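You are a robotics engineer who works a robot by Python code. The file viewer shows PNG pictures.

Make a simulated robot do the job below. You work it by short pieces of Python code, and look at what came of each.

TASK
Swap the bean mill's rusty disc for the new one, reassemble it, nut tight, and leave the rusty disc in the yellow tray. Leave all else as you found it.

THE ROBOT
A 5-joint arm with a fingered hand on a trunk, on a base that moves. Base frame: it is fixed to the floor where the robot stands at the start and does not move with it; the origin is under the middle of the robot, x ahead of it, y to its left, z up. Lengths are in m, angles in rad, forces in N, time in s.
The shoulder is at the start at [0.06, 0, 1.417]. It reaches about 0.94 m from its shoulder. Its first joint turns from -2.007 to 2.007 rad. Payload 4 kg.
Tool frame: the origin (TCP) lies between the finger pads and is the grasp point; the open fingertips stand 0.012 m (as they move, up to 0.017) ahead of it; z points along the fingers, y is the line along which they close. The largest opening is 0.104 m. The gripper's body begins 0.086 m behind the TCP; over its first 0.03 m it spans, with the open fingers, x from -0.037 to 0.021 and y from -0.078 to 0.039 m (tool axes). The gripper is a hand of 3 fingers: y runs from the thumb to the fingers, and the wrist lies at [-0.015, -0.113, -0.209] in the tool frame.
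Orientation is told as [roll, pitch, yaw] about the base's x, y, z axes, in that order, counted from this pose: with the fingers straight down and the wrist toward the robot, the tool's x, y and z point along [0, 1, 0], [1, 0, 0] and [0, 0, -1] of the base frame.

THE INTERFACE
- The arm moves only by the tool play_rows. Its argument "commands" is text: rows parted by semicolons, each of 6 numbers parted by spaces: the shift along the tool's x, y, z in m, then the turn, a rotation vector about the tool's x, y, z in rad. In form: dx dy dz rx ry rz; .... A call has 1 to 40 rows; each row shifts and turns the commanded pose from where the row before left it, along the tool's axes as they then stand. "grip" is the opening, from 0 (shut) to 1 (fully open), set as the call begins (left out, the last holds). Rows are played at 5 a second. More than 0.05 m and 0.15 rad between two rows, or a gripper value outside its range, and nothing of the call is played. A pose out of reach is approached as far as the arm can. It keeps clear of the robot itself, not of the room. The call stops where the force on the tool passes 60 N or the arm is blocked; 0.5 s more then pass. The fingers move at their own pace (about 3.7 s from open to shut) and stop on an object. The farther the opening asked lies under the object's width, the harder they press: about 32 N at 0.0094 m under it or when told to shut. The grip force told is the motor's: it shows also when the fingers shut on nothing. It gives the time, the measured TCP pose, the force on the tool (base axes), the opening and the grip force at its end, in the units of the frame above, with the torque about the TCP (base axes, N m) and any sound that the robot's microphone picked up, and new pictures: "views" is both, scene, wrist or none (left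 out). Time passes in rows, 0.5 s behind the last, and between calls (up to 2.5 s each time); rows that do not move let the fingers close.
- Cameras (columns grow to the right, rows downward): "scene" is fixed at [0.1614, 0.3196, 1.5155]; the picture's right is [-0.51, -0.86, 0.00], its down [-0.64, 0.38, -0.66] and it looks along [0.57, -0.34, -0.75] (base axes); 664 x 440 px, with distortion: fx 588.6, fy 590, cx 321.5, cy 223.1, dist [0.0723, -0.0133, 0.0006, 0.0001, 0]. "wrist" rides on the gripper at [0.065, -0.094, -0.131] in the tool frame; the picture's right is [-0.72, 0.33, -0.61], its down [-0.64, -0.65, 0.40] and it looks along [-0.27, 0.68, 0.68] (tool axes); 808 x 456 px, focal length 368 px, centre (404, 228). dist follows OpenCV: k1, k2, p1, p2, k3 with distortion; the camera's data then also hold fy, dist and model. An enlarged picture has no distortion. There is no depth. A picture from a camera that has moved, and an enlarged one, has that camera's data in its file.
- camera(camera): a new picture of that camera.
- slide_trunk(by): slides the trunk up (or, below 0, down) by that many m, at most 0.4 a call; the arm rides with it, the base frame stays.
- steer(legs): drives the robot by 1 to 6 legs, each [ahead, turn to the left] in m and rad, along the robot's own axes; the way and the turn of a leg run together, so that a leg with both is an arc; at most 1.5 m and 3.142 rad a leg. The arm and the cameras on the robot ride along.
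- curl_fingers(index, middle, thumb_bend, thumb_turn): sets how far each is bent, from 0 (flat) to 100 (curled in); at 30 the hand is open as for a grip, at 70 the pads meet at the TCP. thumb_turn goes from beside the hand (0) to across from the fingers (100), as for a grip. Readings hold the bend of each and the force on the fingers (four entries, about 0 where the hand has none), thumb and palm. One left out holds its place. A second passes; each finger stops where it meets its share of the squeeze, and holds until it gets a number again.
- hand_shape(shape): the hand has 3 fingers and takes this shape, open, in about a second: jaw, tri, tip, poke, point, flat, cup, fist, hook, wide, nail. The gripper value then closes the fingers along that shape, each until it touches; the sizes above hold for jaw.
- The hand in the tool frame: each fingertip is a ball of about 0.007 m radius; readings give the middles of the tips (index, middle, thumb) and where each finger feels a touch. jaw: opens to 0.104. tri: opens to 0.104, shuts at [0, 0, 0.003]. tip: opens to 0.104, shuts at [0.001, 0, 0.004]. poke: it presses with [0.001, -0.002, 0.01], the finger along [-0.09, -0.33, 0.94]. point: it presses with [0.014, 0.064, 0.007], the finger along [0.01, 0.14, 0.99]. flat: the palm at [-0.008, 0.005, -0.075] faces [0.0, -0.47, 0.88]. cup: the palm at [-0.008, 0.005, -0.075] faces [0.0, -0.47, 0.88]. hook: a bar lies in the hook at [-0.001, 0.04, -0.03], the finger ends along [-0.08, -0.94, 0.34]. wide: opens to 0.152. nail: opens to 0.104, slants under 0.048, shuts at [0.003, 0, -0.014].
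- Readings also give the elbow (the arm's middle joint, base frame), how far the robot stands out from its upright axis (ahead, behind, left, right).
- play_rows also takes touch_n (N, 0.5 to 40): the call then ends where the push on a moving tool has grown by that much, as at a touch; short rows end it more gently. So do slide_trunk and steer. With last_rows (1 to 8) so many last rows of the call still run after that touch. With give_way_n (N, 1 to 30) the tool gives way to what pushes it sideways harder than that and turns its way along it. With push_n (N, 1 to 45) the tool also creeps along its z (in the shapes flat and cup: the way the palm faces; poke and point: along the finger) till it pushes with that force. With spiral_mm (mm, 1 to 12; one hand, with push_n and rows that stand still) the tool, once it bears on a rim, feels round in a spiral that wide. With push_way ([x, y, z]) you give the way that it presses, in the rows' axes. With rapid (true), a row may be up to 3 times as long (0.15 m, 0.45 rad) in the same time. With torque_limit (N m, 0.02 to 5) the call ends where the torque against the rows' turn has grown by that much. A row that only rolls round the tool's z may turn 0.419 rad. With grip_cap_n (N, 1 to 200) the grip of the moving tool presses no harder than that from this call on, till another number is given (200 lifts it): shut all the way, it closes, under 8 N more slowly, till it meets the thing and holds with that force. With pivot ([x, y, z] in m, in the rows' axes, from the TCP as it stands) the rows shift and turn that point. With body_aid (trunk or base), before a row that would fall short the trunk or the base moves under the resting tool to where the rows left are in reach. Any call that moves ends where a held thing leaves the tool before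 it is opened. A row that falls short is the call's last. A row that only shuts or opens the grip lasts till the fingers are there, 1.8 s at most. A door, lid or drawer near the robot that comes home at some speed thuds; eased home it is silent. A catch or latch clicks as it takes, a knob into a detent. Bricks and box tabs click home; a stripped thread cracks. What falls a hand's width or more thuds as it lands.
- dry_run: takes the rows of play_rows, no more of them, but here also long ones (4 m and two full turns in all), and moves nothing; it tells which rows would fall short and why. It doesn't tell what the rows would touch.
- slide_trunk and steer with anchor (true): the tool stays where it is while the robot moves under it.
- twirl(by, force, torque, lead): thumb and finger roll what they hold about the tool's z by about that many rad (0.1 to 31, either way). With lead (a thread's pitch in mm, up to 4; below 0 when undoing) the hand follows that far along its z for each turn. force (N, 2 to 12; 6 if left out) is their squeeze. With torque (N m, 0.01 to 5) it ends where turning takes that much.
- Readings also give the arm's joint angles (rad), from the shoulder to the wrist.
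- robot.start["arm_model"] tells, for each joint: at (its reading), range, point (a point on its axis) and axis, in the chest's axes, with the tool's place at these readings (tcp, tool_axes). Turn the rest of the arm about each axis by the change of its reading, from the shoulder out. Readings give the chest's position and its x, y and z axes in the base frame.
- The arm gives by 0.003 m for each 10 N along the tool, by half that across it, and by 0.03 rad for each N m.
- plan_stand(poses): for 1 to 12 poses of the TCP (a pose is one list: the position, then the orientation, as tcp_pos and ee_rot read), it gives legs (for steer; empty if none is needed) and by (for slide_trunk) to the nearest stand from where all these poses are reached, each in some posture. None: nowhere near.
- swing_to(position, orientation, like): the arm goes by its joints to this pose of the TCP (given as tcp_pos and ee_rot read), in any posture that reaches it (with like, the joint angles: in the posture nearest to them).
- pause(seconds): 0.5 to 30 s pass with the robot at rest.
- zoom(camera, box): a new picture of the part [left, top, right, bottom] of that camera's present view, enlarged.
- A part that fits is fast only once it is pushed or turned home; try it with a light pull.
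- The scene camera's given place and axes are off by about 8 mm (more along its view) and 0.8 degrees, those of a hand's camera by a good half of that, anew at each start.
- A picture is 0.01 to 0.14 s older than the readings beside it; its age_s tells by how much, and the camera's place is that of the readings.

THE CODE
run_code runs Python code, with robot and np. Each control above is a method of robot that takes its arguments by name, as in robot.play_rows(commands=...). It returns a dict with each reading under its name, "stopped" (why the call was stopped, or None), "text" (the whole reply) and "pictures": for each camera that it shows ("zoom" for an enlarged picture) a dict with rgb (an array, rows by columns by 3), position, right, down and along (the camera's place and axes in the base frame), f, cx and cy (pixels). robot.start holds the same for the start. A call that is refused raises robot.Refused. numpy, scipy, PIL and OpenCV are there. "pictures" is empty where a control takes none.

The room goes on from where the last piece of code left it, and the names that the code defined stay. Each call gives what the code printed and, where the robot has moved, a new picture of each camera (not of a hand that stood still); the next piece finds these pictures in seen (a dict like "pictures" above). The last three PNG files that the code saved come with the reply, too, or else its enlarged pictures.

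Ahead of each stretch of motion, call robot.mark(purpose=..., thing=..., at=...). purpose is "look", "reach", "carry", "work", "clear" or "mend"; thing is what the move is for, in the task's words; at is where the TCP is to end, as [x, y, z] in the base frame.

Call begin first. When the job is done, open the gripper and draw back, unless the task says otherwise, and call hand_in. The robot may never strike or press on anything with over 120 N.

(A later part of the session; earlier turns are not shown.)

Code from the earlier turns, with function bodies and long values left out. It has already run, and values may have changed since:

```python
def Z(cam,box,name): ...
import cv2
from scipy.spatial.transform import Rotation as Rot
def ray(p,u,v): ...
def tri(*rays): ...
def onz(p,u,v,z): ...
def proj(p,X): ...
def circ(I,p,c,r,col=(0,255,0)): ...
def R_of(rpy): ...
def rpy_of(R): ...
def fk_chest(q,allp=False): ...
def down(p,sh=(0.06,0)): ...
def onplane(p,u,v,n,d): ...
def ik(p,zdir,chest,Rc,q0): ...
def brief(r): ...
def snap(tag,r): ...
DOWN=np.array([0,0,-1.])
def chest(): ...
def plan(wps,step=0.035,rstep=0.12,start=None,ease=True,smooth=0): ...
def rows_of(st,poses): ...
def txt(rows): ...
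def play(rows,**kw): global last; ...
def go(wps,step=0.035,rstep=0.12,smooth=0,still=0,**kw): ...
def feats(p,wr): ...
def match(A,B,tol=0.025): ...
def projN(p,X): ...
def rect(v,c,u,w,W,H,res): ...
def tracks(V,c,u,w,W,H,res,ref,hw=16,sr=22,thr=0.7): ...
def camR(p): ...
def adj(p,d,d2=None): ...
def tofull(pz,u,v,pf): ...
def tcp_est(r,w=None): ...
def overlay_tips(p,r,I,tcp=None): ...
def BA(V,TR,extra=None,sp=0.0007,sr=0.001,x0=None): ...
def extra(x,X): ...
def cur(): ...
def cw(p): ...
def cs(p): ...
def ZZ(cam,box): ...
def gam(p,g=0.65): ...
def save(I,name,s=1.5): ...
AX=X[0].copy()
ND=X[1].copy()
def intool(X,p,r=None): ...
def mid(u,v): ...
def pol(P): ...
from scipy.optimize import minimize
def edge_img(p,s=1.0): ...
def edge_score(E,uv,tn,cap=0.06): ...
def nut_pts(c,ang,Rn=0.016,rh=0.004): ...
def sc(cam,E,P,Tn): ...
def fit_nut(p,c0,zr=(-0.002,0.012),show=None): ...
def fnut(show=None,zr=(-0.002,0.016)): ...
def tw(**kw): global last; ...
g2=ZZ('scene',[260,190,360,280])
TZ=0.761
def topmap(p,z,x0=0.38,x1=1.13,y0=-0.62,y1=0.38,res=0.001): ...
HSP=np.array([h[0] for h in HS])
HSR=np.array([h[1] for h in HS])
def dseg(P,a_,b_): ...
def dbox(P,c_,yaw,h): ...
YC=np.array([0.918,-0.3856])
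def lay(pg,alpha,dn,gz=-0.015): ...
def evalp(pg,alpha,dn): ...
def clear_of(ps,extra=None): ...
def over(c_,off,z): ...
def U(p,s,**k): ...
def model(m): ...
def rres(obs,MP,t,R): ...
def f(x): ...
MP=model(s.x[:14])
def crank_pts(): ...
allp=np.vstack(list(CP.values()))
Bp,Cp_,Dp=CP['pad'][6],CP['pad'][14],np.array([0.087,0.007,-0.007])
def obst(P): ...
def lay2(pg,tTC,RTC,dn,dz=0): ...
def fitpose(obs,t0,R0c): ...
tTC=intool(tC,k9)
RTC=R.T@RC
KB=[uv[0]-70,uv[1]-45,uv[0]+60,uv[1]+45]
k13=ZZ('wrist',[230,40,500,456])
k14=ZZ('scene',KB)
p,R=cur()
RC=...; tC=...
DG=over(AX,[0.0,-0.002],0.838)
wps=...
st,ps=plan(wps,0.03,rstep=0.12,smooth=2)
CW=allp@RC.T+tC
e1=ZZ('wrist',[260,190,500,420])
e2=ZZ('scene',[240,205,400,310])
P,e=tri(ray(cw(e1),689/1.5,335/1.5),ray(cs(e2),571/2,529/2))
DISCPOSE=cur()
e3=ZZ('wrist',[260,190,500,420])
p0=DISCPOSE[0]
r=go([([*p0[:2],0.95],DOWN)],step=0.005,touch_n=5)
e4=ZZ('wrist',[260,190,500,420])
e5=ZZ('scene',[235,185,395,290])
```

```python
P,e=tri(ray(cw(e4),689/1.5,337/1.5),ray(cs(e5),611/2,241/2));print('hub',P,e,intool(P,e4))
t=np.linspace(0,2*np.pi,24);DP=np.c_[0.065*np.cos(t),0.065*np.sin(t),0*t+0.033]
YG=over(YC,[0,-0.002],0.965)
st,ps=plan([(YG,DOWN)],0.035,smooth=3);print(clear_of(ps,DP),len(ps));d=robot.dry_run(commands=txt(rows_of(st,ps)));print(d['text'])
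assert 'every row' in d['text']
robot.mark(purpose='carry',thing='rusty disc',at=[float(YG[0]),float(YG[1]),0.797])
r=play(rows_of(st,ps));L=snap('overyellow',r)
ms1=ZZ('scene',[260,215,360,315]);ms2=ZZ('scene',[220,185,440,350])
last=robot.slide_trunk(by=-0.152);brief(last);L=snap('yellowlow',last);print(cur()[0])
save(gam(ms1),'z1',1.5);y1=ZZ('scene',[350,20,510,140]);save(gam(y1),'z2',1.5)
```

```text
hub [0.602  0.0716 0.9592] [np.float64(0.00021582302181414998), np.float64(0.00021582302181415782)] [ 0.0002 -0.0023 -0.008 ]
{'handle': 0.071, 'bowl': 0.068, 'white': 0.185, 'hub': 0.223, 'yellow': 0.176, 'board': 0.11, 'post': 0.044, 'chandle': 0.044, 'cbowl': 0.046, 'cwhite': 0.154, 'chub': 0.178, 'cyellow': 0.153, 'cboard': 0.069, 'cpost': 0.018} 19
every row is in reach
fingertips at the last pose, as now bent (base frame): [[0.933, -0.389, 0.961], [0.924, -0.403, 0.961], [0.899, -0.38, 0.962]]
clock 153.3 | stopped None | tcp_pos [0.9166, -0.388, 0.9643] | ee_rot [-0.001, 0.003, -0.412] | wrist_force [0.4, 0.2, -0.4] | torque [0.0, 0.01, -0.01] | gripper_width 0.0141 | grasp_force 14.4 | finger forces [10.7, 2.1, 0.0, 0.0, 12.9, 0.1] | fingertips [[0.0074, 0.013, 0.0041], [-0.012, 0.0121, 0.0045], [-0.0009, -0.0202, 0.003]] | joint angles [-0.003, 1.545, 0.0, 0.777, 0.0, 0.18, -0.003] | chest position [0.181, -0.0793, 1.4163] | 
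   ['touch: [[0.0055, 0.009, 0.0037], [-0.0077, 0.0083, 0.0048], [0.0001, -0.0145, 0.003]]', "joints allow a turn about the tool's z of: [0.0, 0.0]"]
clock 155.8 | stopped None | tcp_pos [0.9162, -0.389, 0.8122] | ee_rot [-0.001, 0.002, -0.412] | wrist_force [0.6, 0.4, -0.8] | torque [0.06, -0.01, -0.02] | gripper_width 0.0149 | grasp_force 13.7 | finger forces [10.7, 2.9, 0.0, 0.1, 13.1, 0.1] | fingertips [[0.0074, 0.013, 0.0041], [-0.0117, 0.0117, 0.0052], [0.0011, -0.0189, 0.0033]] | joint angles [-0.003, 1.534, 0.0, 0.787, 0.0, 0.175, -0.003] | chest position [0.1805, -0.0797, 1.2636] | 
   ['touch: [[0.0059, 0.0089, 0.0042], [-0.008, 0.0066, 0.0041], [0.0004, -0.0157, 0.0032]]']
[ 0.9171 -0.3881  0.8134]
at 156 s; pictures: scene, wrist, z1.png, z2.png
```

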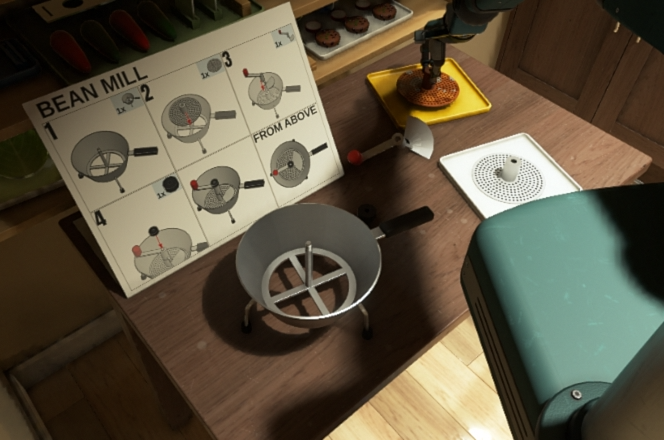

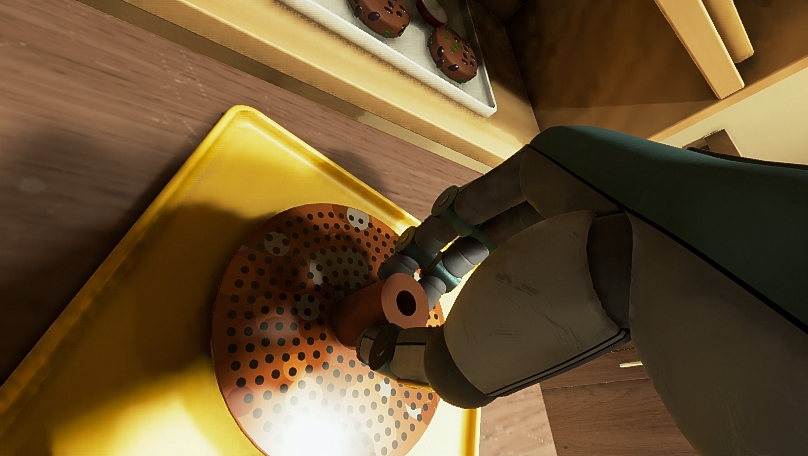

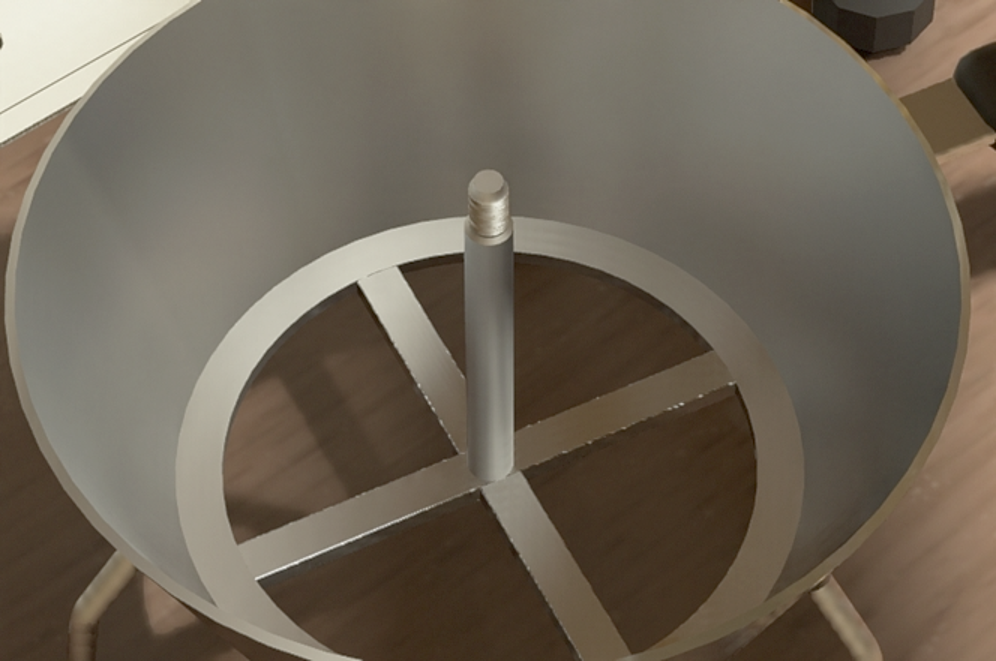

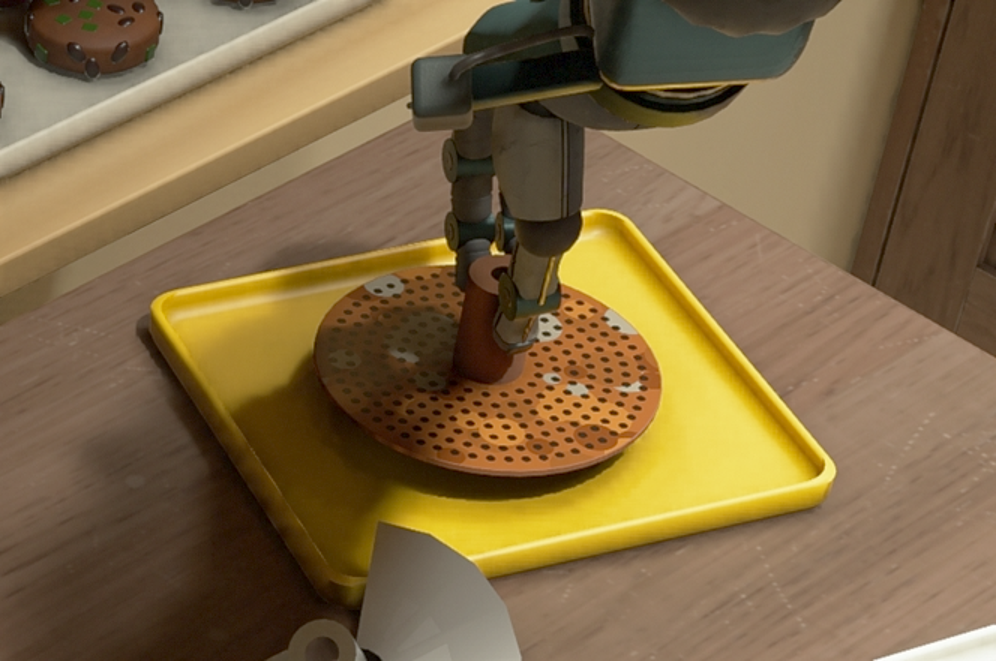

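```python
cr1=ZZ('scene',[340,108,445,175]);nd1=ZZ('scene',[460,140,560,210])
p,R=cur()
r=go([([*p[:2],0.792],DOWN)],step=0.0025,touch_n=3);p,R=cur();print(p)
assert r['stopped'] and p[2]<0.803
robot.mark(purpose='clear',thing='rusty disc',at=[float(p[0]),float(p[1]),0.86])
r=play([np.zeros(6)]*2,grip=0.46)
NG=over(ND,[-0.001,-0.002],0.797)
st,ps=plan([([*p[:2],0.865],DOWN),([*NG[:2],0.865],DOWN),([*NG[:2],0.83],DOWN)],0.035,smooth=2);print(clear_of(ps),np.array([x[0] for x in ps]))
robot.mark(purpose='reach',thing='new disc',at=list(map(float,NG)))
r=play(rows_of(st,ps));L=snap('overnew',r);print(cur()[0])
f1=ZZ('wrist',[260,190,500,420]);y2=ZZ('scene',[350,40,560,220]);save(gam(f1),'z1',1.5);save(gam(nd1),'z2',1.5);save(gam(cr1),'z3',2)
```

```text
clock 158.1 | stopped stopped in row 9: the force on the tool changed by as much as was asked; the commanded pose now lies on the row's line, as far along as the tool got | tcp_pos [0.9164, -0.3887, 0.7977] | ee_rot [-0.001, 0.002, -0.412] | wrist_force [-1.1, -0.6, 0.3] | torque [0.0, -0.01, -0.01] | gripper_width 0.0146 | grasp_force 13.6 | finger forces [11.6, 3.2, 0.1, 0.1, 14.2, 0.0] | fingertips [[0.0073, 0.0128, 0.0043], [-0.011, 0.012, 0.004], [0.0011, -0.0189, 0.0033]] | joint angles [-0.003, 1.585, 0.0, 0.73, 0.0, 0.183, -0.003] | chest position [0.1805, -0.0796, 1.2636] | 
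   ['touch: [[0.0061, 0.0089, 0.0039], [-0.0084, 0.0058, 0.004], [0.0019, -0.015, 0.0037]]', "joints allow a turn about the tool's z of: [0.0, 0.0]", "stopped in row 9: the force on the tool changed by as much as was asked; the commanded pose now lies on the row's line, as far along as the tool got"]
[ 0.9164 -0.3886  0.7985]
clock 159.8 | stopped None | tcp_pos [0.9165, -0.3886, 0.7978] | ee_rot [-0.001, 0.002, -0.412] | wrist_force [0.4, 0.4, -0.4] | torque [0.0, 0.02, -0.01] | gripper_width 0.0477 | grasp_force 0.1 | finger forces [0.0, 0.0, 0.0, 0.0, 0.1, 0.0] | fingertips [[0.0062, 0.0313, 0.0042], [-0.0109, 0.0305, 0.0041], [0.0001, -0.0313, 0.0035]] | joint angles [-0.003, 1.585, 0.0, 0.73, 0.0, 0.183, -0.003] | chest position [0.1806, -0.0796, 1.2636] | 
   ['mean force: [0.03, 0.17, 0.04]', "joints allow a turn about the tool's z of: [0.0, 0.0]"]
{'handle': 0.141, 'bowl': 0.213, 'white': 0.045, 'hub': 0.019, 'yellow': 0.022, 'board': 0.17, 'post': 0.301} [[ 0.9165 -0.3885  0.8067]
 [ 0.9164 -0.3886  0.8306]
 [ 0.9079 -0.3877  0.8556]
 [ 0.8838 -0.3853  0.8649]
 [ 0.8503 -0.382   0.865 ]
 [ 0.8168 -0.3786  0.865 ]
 [ 0.7833 -0.3752  0.865 ]
 [ 0.7498 -0.3719  0.865 ]
 [ 0.7163 -0.3685  0.865 ]
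 [ 0.683  -0.3652  0.8648]
 [ 0.6598 -0.3628  0.8546]
 [ 0.6522 -0.3621  0.8382]
 [ 0.6522 -0.3621  0.83  ]]
clock 162.8 | stopped None | tcp_pos [0.6526, -0.3603, 0.8295] | ee_rot [0.005, -0.001, -0.589] | wrist_force [-1.1, -0.2, 0.2] | torque [-0.02, 0.02, 0.0] | gripper_width 0.048 | grasp_force 0.1 | finger forces [0.1, 0.0, 0.1, 0.0, 0.1, 0.0] | fingertips [[0.0062, 0.0313, 0.0042], [-0.0109, 0.0305, 0.0041], [0.0001, -0.0313, 0.0035]] | joint angles [0.162, 1.077, 0.0, 2.002, 0.0, -0.585, 0.009] | chest position [0.1806, -0.0796, 1.2637] | 
   ["joints allow a turn about the tool's z of: [0.0, 0.0]"]
[ 0.6529 -0.36    0.8302]
at 163 s; pictures: scene, wrist, z1.png, z2.png, z3.png
```

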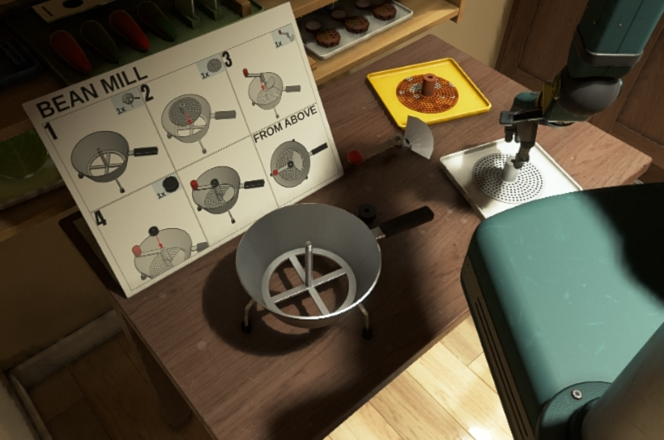

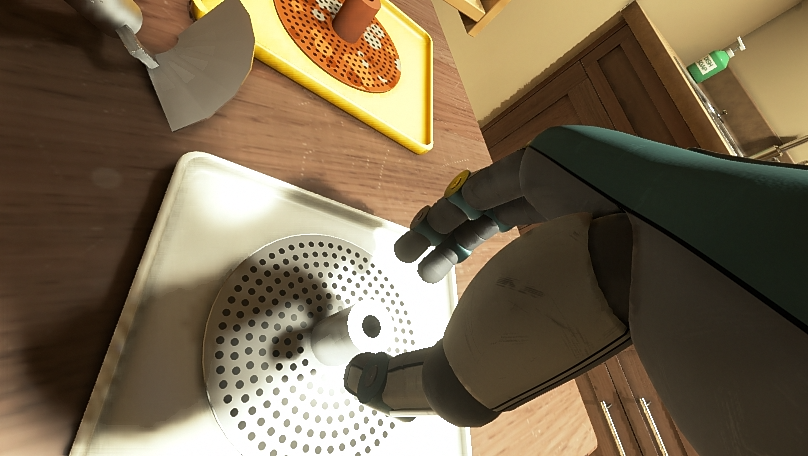

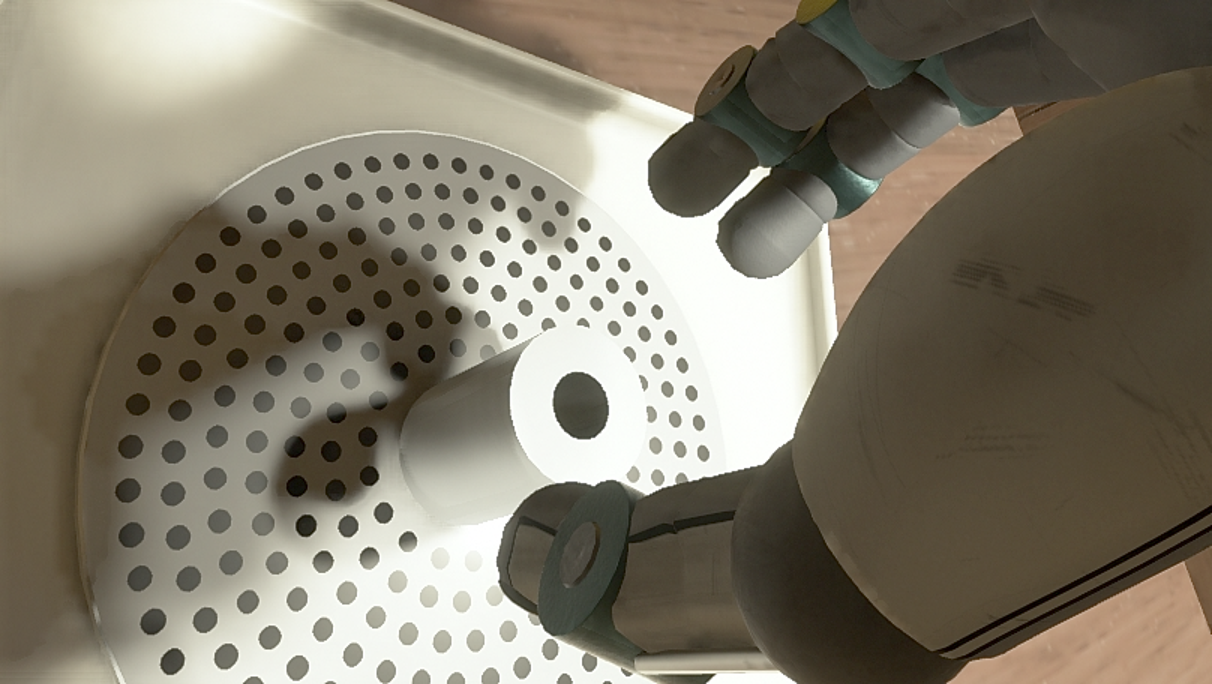

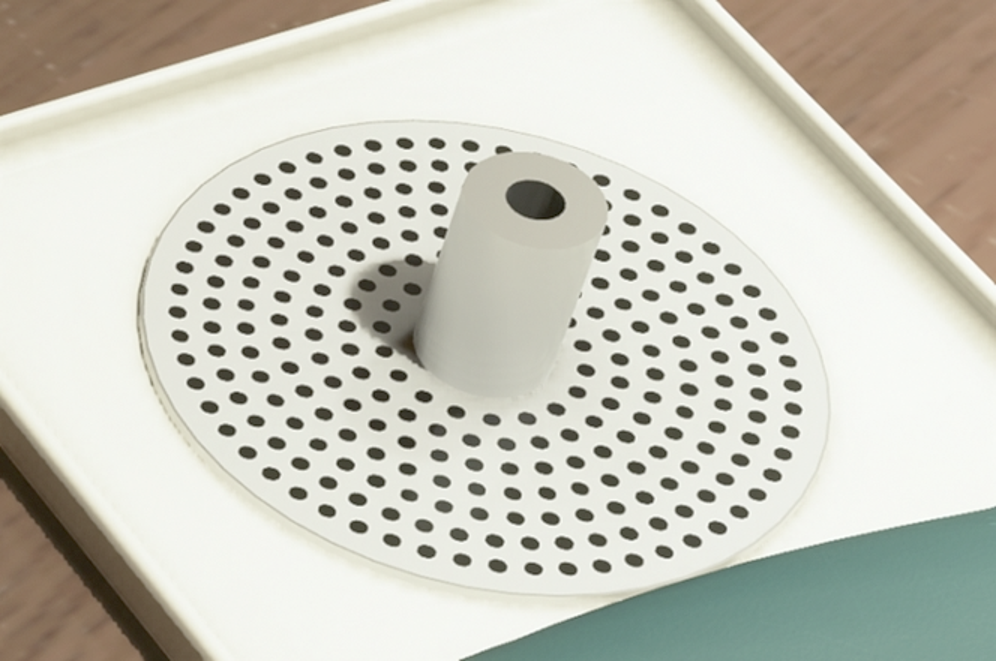

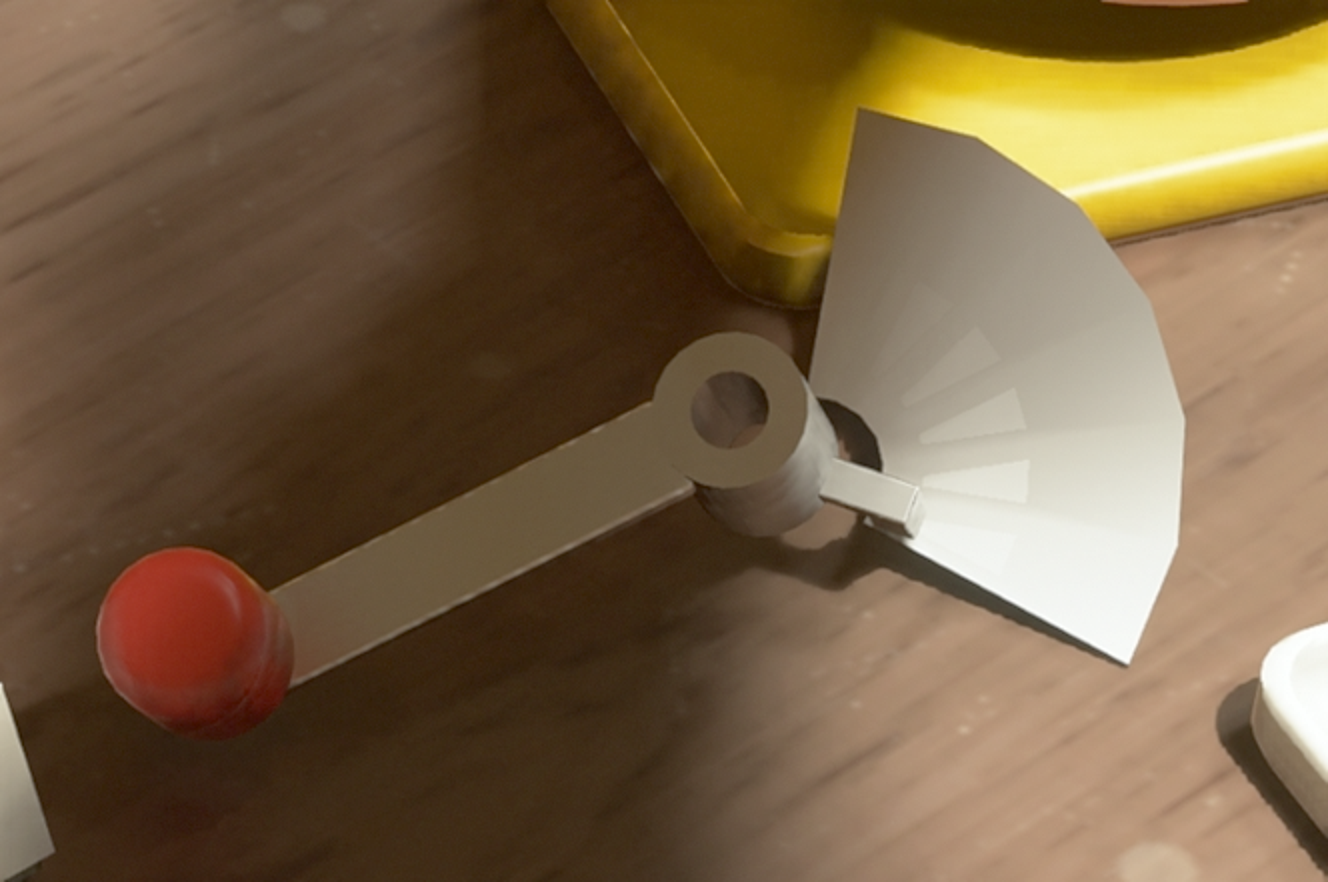

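```python
cr2=ZZ('wrist',[60,0,300,140])
P,e=tri(ray(cw(f1),581/1.5,405.5/1.5),ray(cs(nd1),534.5/1.5,200/1.5));print('hub',P,e,intool(P,f1))
P2=onz(cw(f1),581/1.5,405.5/1.5,0.8055);print(P2,intool(P2,f1))
p,R=cur();Ph=p+R@intool((P+P2)/2,f1);print(Ph)
NG=over(Ph,[-0.0005,-0.0025],Ph[2]-0.008)
r=go([(NG+[0,0,0.015],DOWN),(NG,DOWN)],step=0.008,touch_n=4);print(cur()[0],NG)
f2=ZZ('wrist',[260,190,500,420]);save(gam(f2),'z1',1.5);save(gam(cr2),'z2',2)
```

```text
hub [ 0.6485 -0.3596  0.8083] [np.float64(0.0007083628506077977), np.float64(0.0007083628506076368)] [-0.0022 -0.0036  0.0217]
[ 0.6488 -0.3623  0.8055] [-0.0042 -0.0018  0.0244]
[ 0.649  -0.3611  0.8071]
clock 164.5 | stopped None | tcp_pos [0.6509, -0.3643, 0.7984] | ee_rot [0.002, 0.0, -0.59] | wrist_force [-0.1, 0.0, -0.3] | torque [0.02, -0.03, 0.0] | gripper_width 0.048 | grasp_force 0.1 | finger forces [0.0, 0.0, 0.1, 0.1, 0.0, 0.0] | fingertips [[0.0062, 0.0313, 0.0042], [-0.0109, 0.0305, 0.0041], [0.0001, -0.0313, 0.0035]] | joint angles [0.169, 1.169, 0.0, 1.937, 0.0, -0.611, 0.002] | chest position [0.1805, -0.0797, 1.2636] | 
   ["joints allow a turn about the tool's z of: [0.0, 0.0]"]
[ 0.6514 -0.3637  0.7988] [ 0.6513 -0.3621  0.7991]
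at 164 s; pictures: scene, wrist, z1.png, z2.png
```

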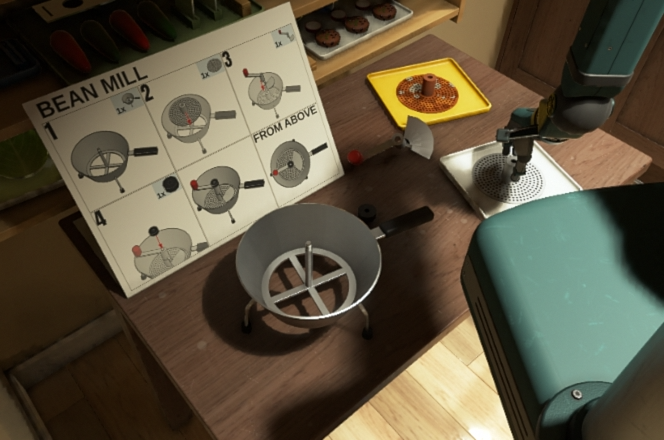

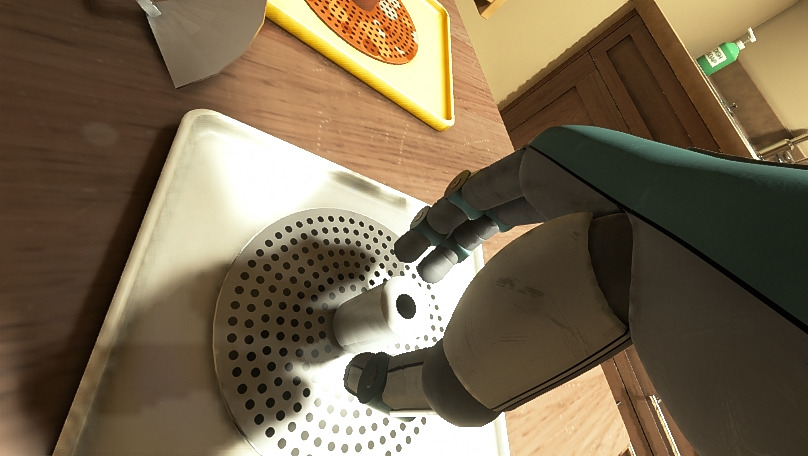

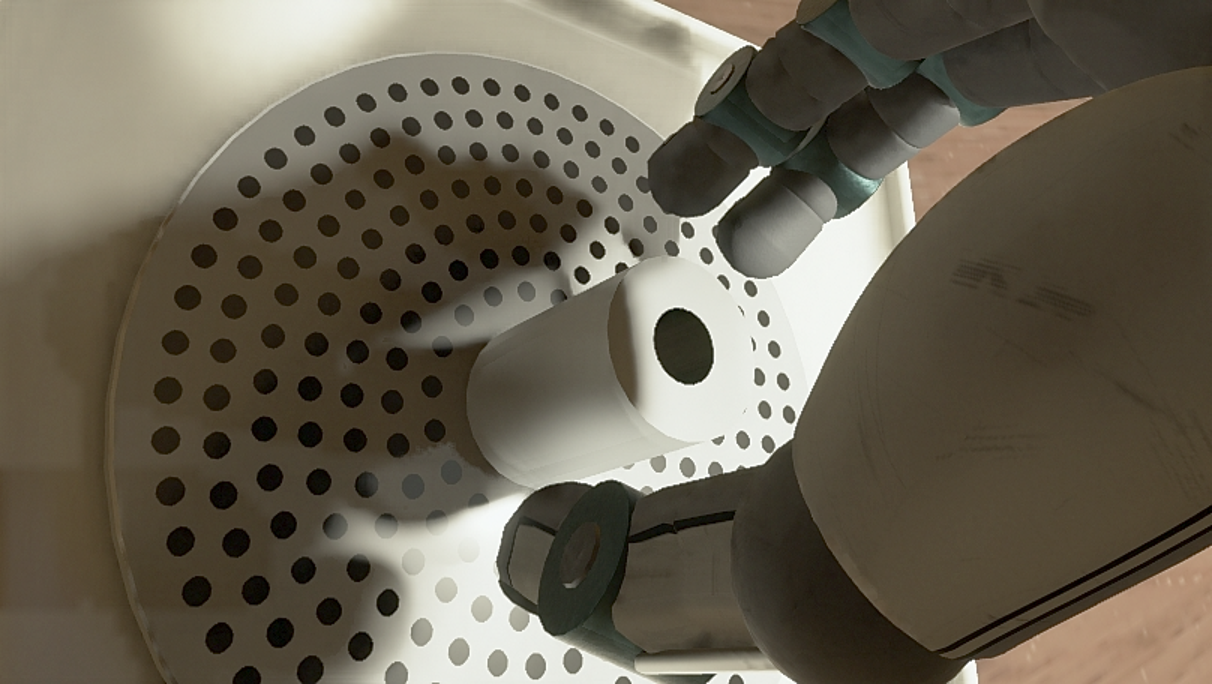

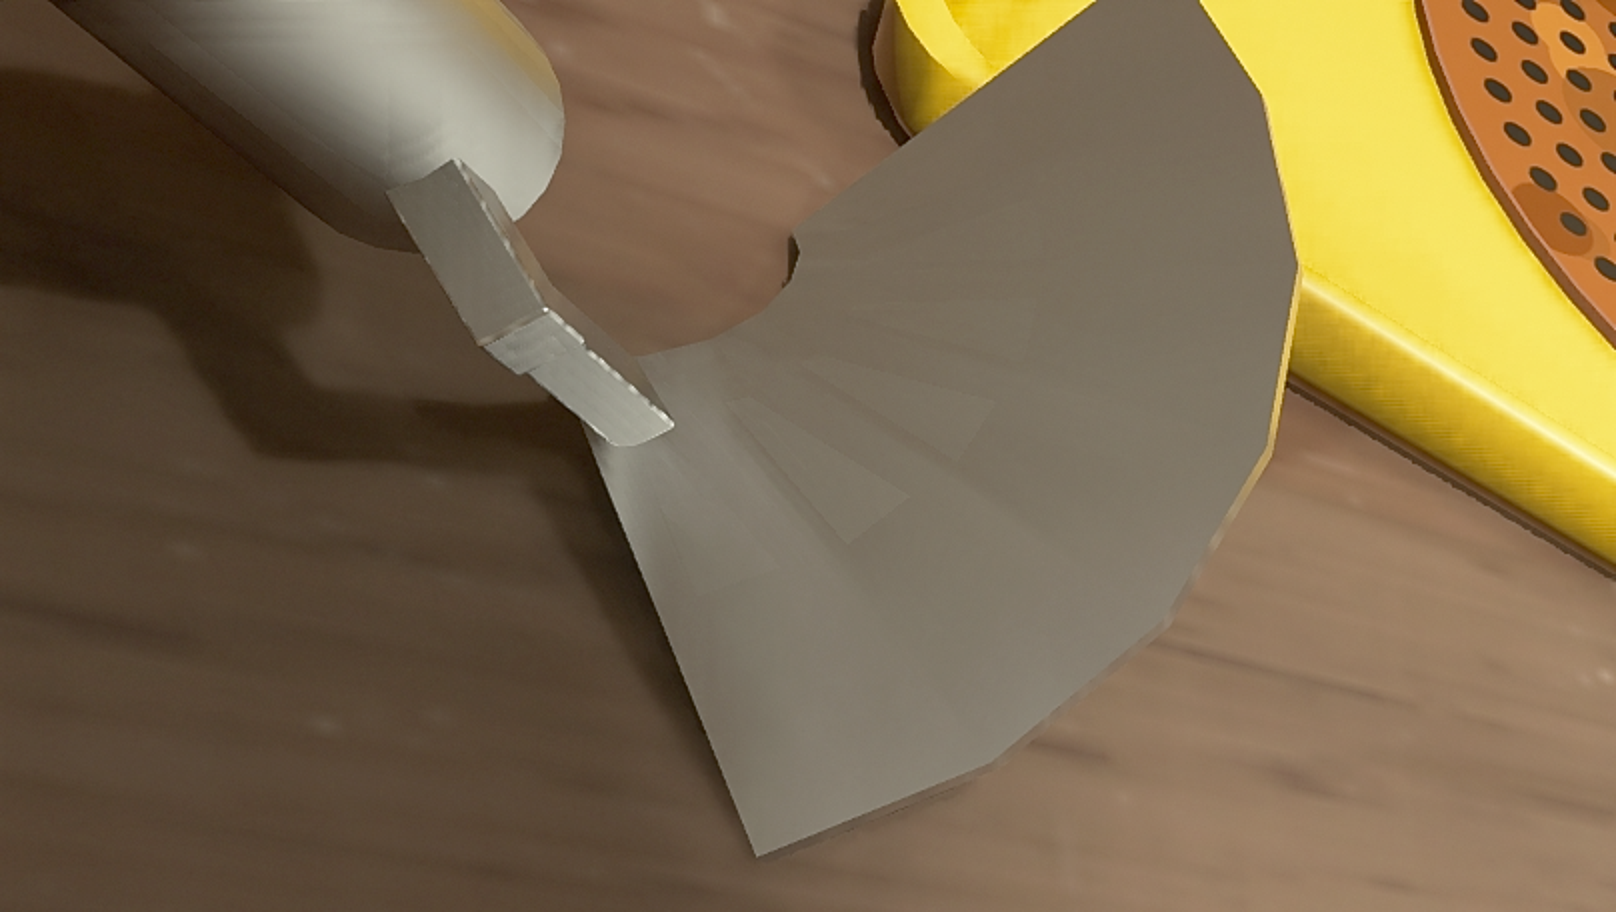

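```python
r=play([[0,-0.0008,0,0,0,0]]+[np.zeros(6)]*6,grip=0.0,grip_cap_n=14);f3=ZZ('wrist',[260,190,500,420])
assert r['finger forces'][4]>4
p,R=cur();p0=DISCPOSE[0]
st,ps=plan([([*p[:2],0.93],DOWN),([0.63,-0.15,0.958],DOWN),([*p0[:2],0.958],DOWN),([*p0[:2],0.944],DOWN)],0.028,smooth=2.5);cl_=clear_of(ps[3:],DP);print(cl_,len(ps))
d=robot.dry_run(commands=txt(rows_of(st,ps)));print(d['text']);assert 'every row' in d['text']
robot.mark(purpose='carry',thing='new disc',at=list(map(float,p0)))
r=play(rows_of(st,ps));L=snap('newover',r);print(tcp_est(r,L['w']))
f4=ZZ('wrist',[260,190,500,420]);f5=ZZ('scene',[235,185,395,290]);save(gam(f4),'z1',1.5);save(gam(f5),'z2',2)
```

```text
clock 167.4 | stopped None | tcp_pos [0.6504, -0.3642, 0.7972] | ee_rot [0.002, 0.0, -0.59] | wrist_force [0.1, 1.1, 0.6] | torque [0.04, 0.0, 0.02] | gripper_width 0.0183 | grasp_force 10.0 | finger forces [6.3, 2.6, 0.1, 0.1, 8.7, 0.0] | fingertips [[0.0064, 0.0142, 0.004], [-0.0103, 0.0124, 0.0027], [-0.0001, -0.0203, 0.0023]] | joint angles [0.169, 1.169, 0.0, 1.941, 0.0, -0.614, 0.003] | chest position [0.1806, -0.0797, 1.2636] | 
   ['mean force: [-0.15, -0.02, -0.08]', 'touch: [[0.0043, 0.01, 0.0039], [-0.0076, 0.0076, 0.003], [-0.001, -0.014, 0.0033]]', "joints allow a turn about the tool's z of: [0.0, 0.0]"]
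{'handle': 0.072, 'bowl': 0.061, 'white': 0.088, 'hub': 0.055, 'yellow': 0.167, 'board': 0.199, 'post': 0.038, 'chandle': 0.044, 'cbowl': 0.039, 'cwhite': 0.066, 'chub': 0.061, 'cyellow': 0.129, 'cboard': 0.163, 'cpost': 0.022} 24
every row is in reach
fingertips at the last pose, as now bent (base frame): [[0.614, 0.084, 0.938], [0.619, 0.068, 0.939], [0.585, 0.065, 0.939]]
clock 172.8 | stopped None | tcp_pos [0.6039, 0.0745, 0.9419] | ee_rot [0.0, 0.003, 0.412] | wrist_force [-0.1, 1.1, -2.5] | torque [0.01, 0.01, 0.01] | gripper_width 0.017 | grasp_force 14.0 | finger forces [9.0, 3.7, 0.0, 0.0, 11.8, 0.0] | fingertips [[0.0064, 0.0142, 0.004], [-0.0112, 0.0125, 0.004], [-0.0003, -0.0189, 0.0029]] | joint angles [-0.831, 0.674, 0.0, 2.417, 0.0, -0.592, 0.0] | chest position [0.1805, -0.0795, 1.2636] | 
   ['touch: [[0.0044, 0.0103, 0.0038], [-0.0079, 0.0086, 0.0041], [-0.0012, -0.014, 0.0029]]', "joints allow a turn about the tool's z of: [0.0, 0.0]"]
[[0.6039 0.0745 0.9419]
 [0.6039 0.0739 0.9437]
 [0.6045 0.0743 0.9429]]
at 173 s; pictures: scene, wrist, z1.png, z2.png
```

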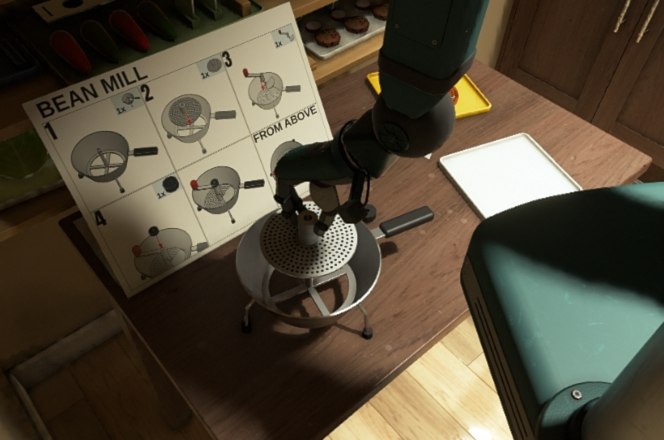

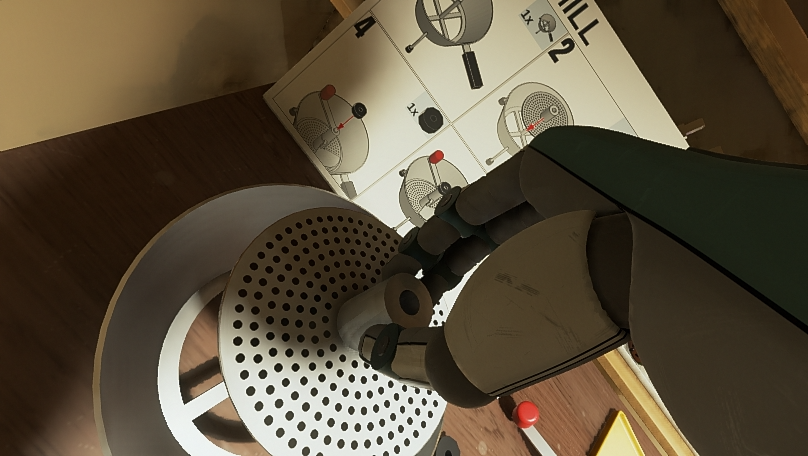

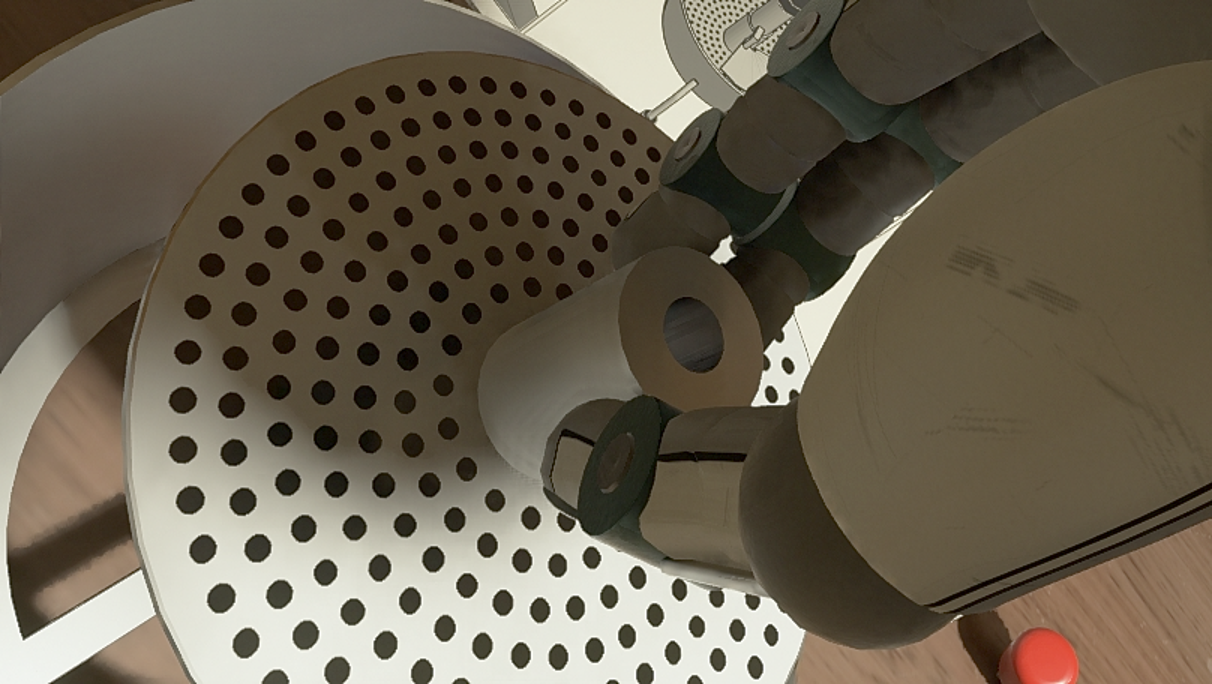

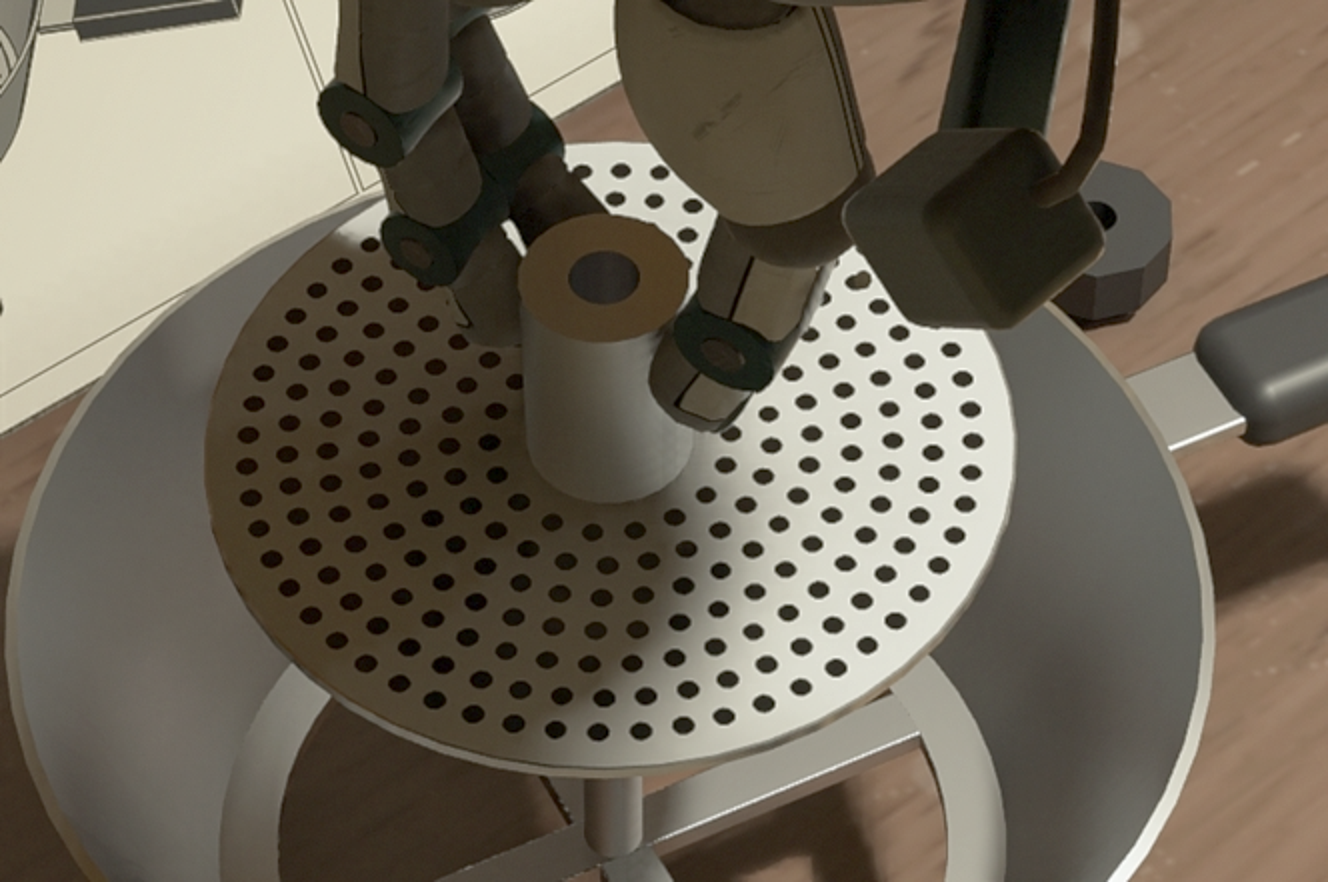

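```python
def circle(r_,z,a0=0,a1=360,n=60,c=(0,0)):
    t=np.radians(np.linspace(a0,a1,n));return np.c_[c[0]+r_*np.cos(t),c[1]+r_*np.sin(t),0*t+z],np.c_[-np.sin(t),np.cos(t),0*t]*0.01
def fit_disc(pw,psc,P0,show=False):
    cams=[cw(pw),cs(psc)];x=np.r_[0,0,0,0,0,0,0.]
    def parts(x):
        R=Rot.from_rotvec([x[3]*0.02,x[4]*0.02,0]).as_matrix();t=P0+x[:3]*1e-3;Rr=0.065+x[5]*1e-3;h=-0.037+x[6]*1e-3
        o=[[circle(Rr,h,50,185),circle(0.0053,0),circle(0.013,0),circle(0.013,h,70,170)],[circle(Rr,h,20,280),circle(0.0053,0),circle(0.013,0),circle(0.013,h,70,220)]]
        return [[(P@R.T+t,T_@R.T) for P,T_ in oo] for oo in o],t,R
    for sg in (3,1.2):
        Es=[edge_img(pw,sg),edge_img(psc,sg)]
        def f(x): return -sum(w*sc(cam,E,*pt) for cam,E,oo in zip(cams,Es,parts(x)[0]) for w,pt in zip((2,1,1,0.5),oo))
        x=minimize(f,x,method='Nelder-Mead',options=dict(initial_simplex=np.r_[[x],x+0.4*np.eye(7)],xatol=0.01,fatol=1e-5,maxfev=1500)).x
    o,t,R=parts(x)
    if show:
        for k,(cam,oo) in enumerate(zip(cams,o)):
            I=gam(cam).copy()
            for P,_ in oo:
                for uv in projN(cam,P)[0]: cv2.circle(I,(int(uv[0]),int(uv[1])),1,(0,255,0),-1)
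            save(I,'z%d'%(k+1),1.5)
    print('top',t,'axis',R[:,2],'bottom',t-0.04*R[:,2],x[5:]);return t,R
fit_disc(e4,e5,np.array([0.602,0.0716,0.9592]))
P,e=tri(ray(cw(f4),693.5/1.5,335/1.5),ray(cs(f5),604/2,277/2));print(P,e,intool(P,f4))
tD,RD=fit_disc(f4,f5,P,True)
print('post',onz(cs(ms1),488.5/1.5,182/1.5,0.9024),onz(cs(g2),490.5/1.5,382/1.5,0.9024))
```

```text
top [0.6024 0.0713 0.959 ] axis [0.0173 0.0123 0.9998] bottom [0.6017 0.0708 0.919 ] [-1.364  -1.8283]
[0.5987 0.0746 0.9558] [np.float64(8.859151502488215e-05), np.float64(8.859151502493761e-05)] [ 0.0026 -0.0052 -0.0129]
top [0.602  0.0736 0.9522] axis [0.0066 0.0249 0.9997] bottom [0.6018 0.0726 0.9122] [-1.7852 -0.9393]
post [0.6019 0.0721 0.9024] [0.6022 0.0712 0.9024]
at 173 s; pictures: z1.png, z2.png
```

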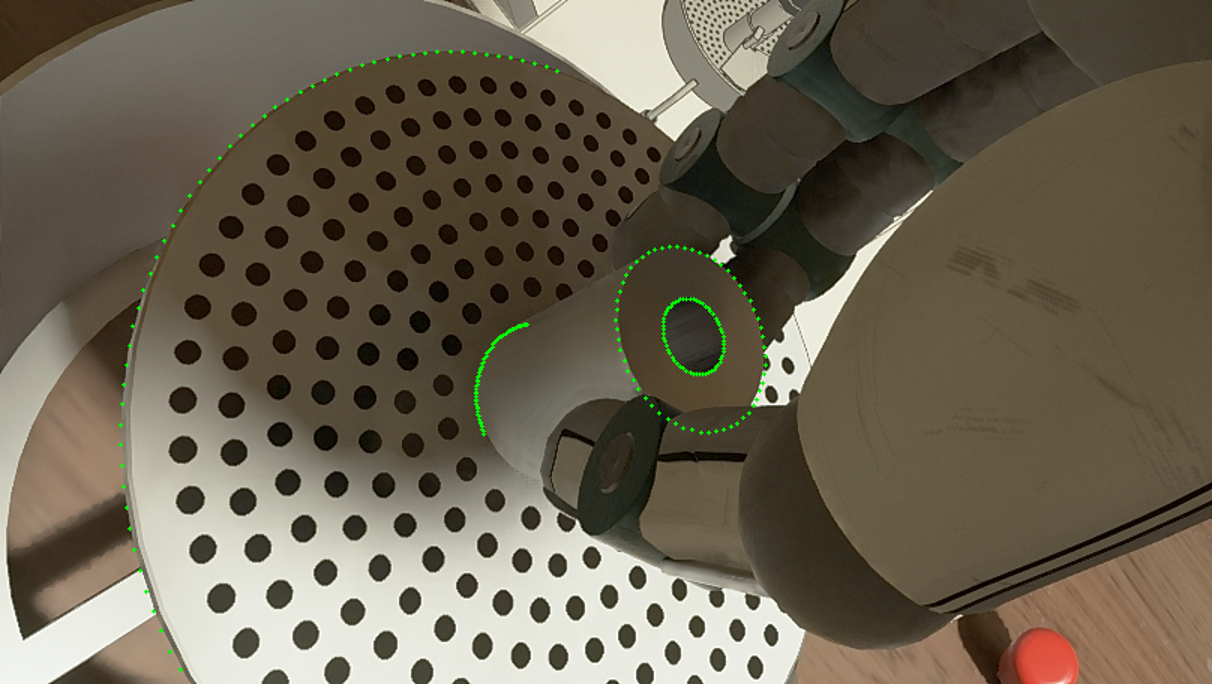

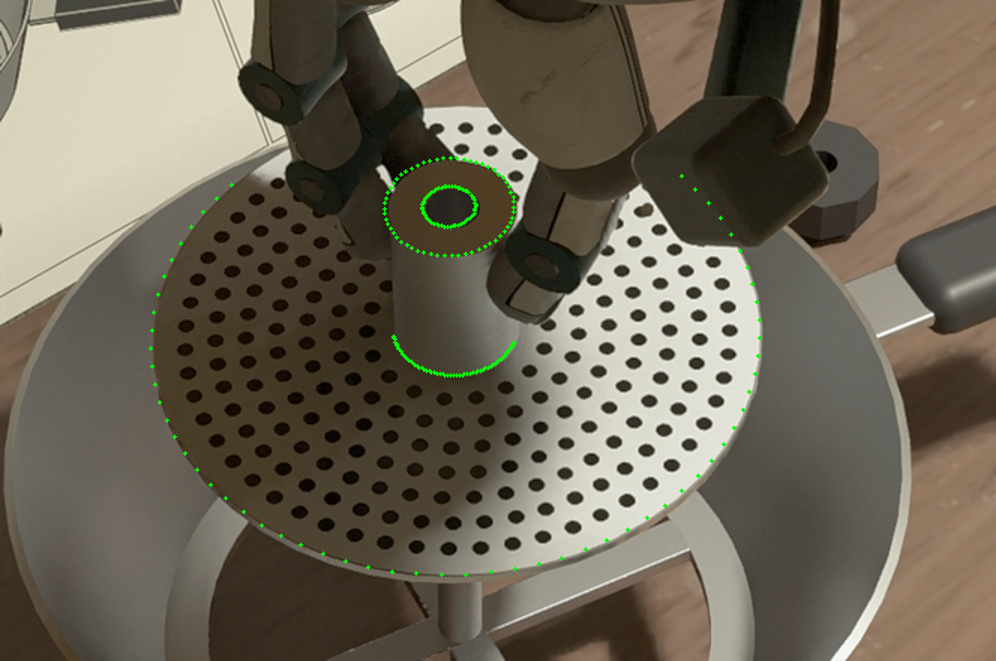

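```python
p,R=cur();xy=p[:2]+[0.0004,-0.0013]
robot.mark(purpose='carry',thing='new disc',at=[float(xy[0]),float(xy[1]),0.837])
st,ps=plan([([*xy,0.938],DOWN),([*xy,0.908],DOWN)],0.003)
st2,ps2=plan([([*xy,0.845],DOWN)],0.005,start=ps[-1]);st3,ps3=plan([([*xy,0.832],DOWN)],0.0022,start=ps2[-1])
r=play(rows_of(st,ps+ps2+ps3),touch_n=4);print(cur()[0])
f6=ZZ('wrist',[260,190,500,420]);f7=ZZ('scene',[240,205,400,310]);save(gam(f6),'z1',1.5);save(gam(f7),'z2',2)
```

```text
clock 179.2 | stopped stopped in row 30: the force on the tool changed by as much as was asked; the commanded pose now lies on the row's line, as far along as the tool got | tcp_pos [0.6032, 0.0723, 0.8381] | ee_rot [-0.001, 0.003, 0.412] | wrist_force [-0.2, 2.6, -0.3] | torque [-0.01, -0.06, -0.03] | gripper_width 0.0169 | grasp_force 13.6 | finger forces [11.4, 5.0, 0.0, 0.0, 12.6, 0.0] | fingertips [[0.0044, 0.0143, 0.0035], [-0.0112, 0.0125, 0.004], [-0.0003, -0.0189, 0.0029]] | joint angles [-0.827, 1.033, 0.0, 2.257, 0.0, -0.791, -0.002] | chest position [0.1806, -0.0792, 1.2636] | 
   ['touch: [[0.0029, 0.0103, 0.0033], [-0.0071, 0.009, 0.0032], [-0.0016, -0.0136, 0.0028]]', "joints allow a turn about the tool's z of: [0.0, 0.0]", "stopped in row 30: the force on the tool changed by as much as was asked; the commanded pose now lies on the row's line, as far along as the tool got"]
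[0.6037 0.0723 0.8387]
at 179 s; pictures: scene, wrist, z1.png, z2.png
```

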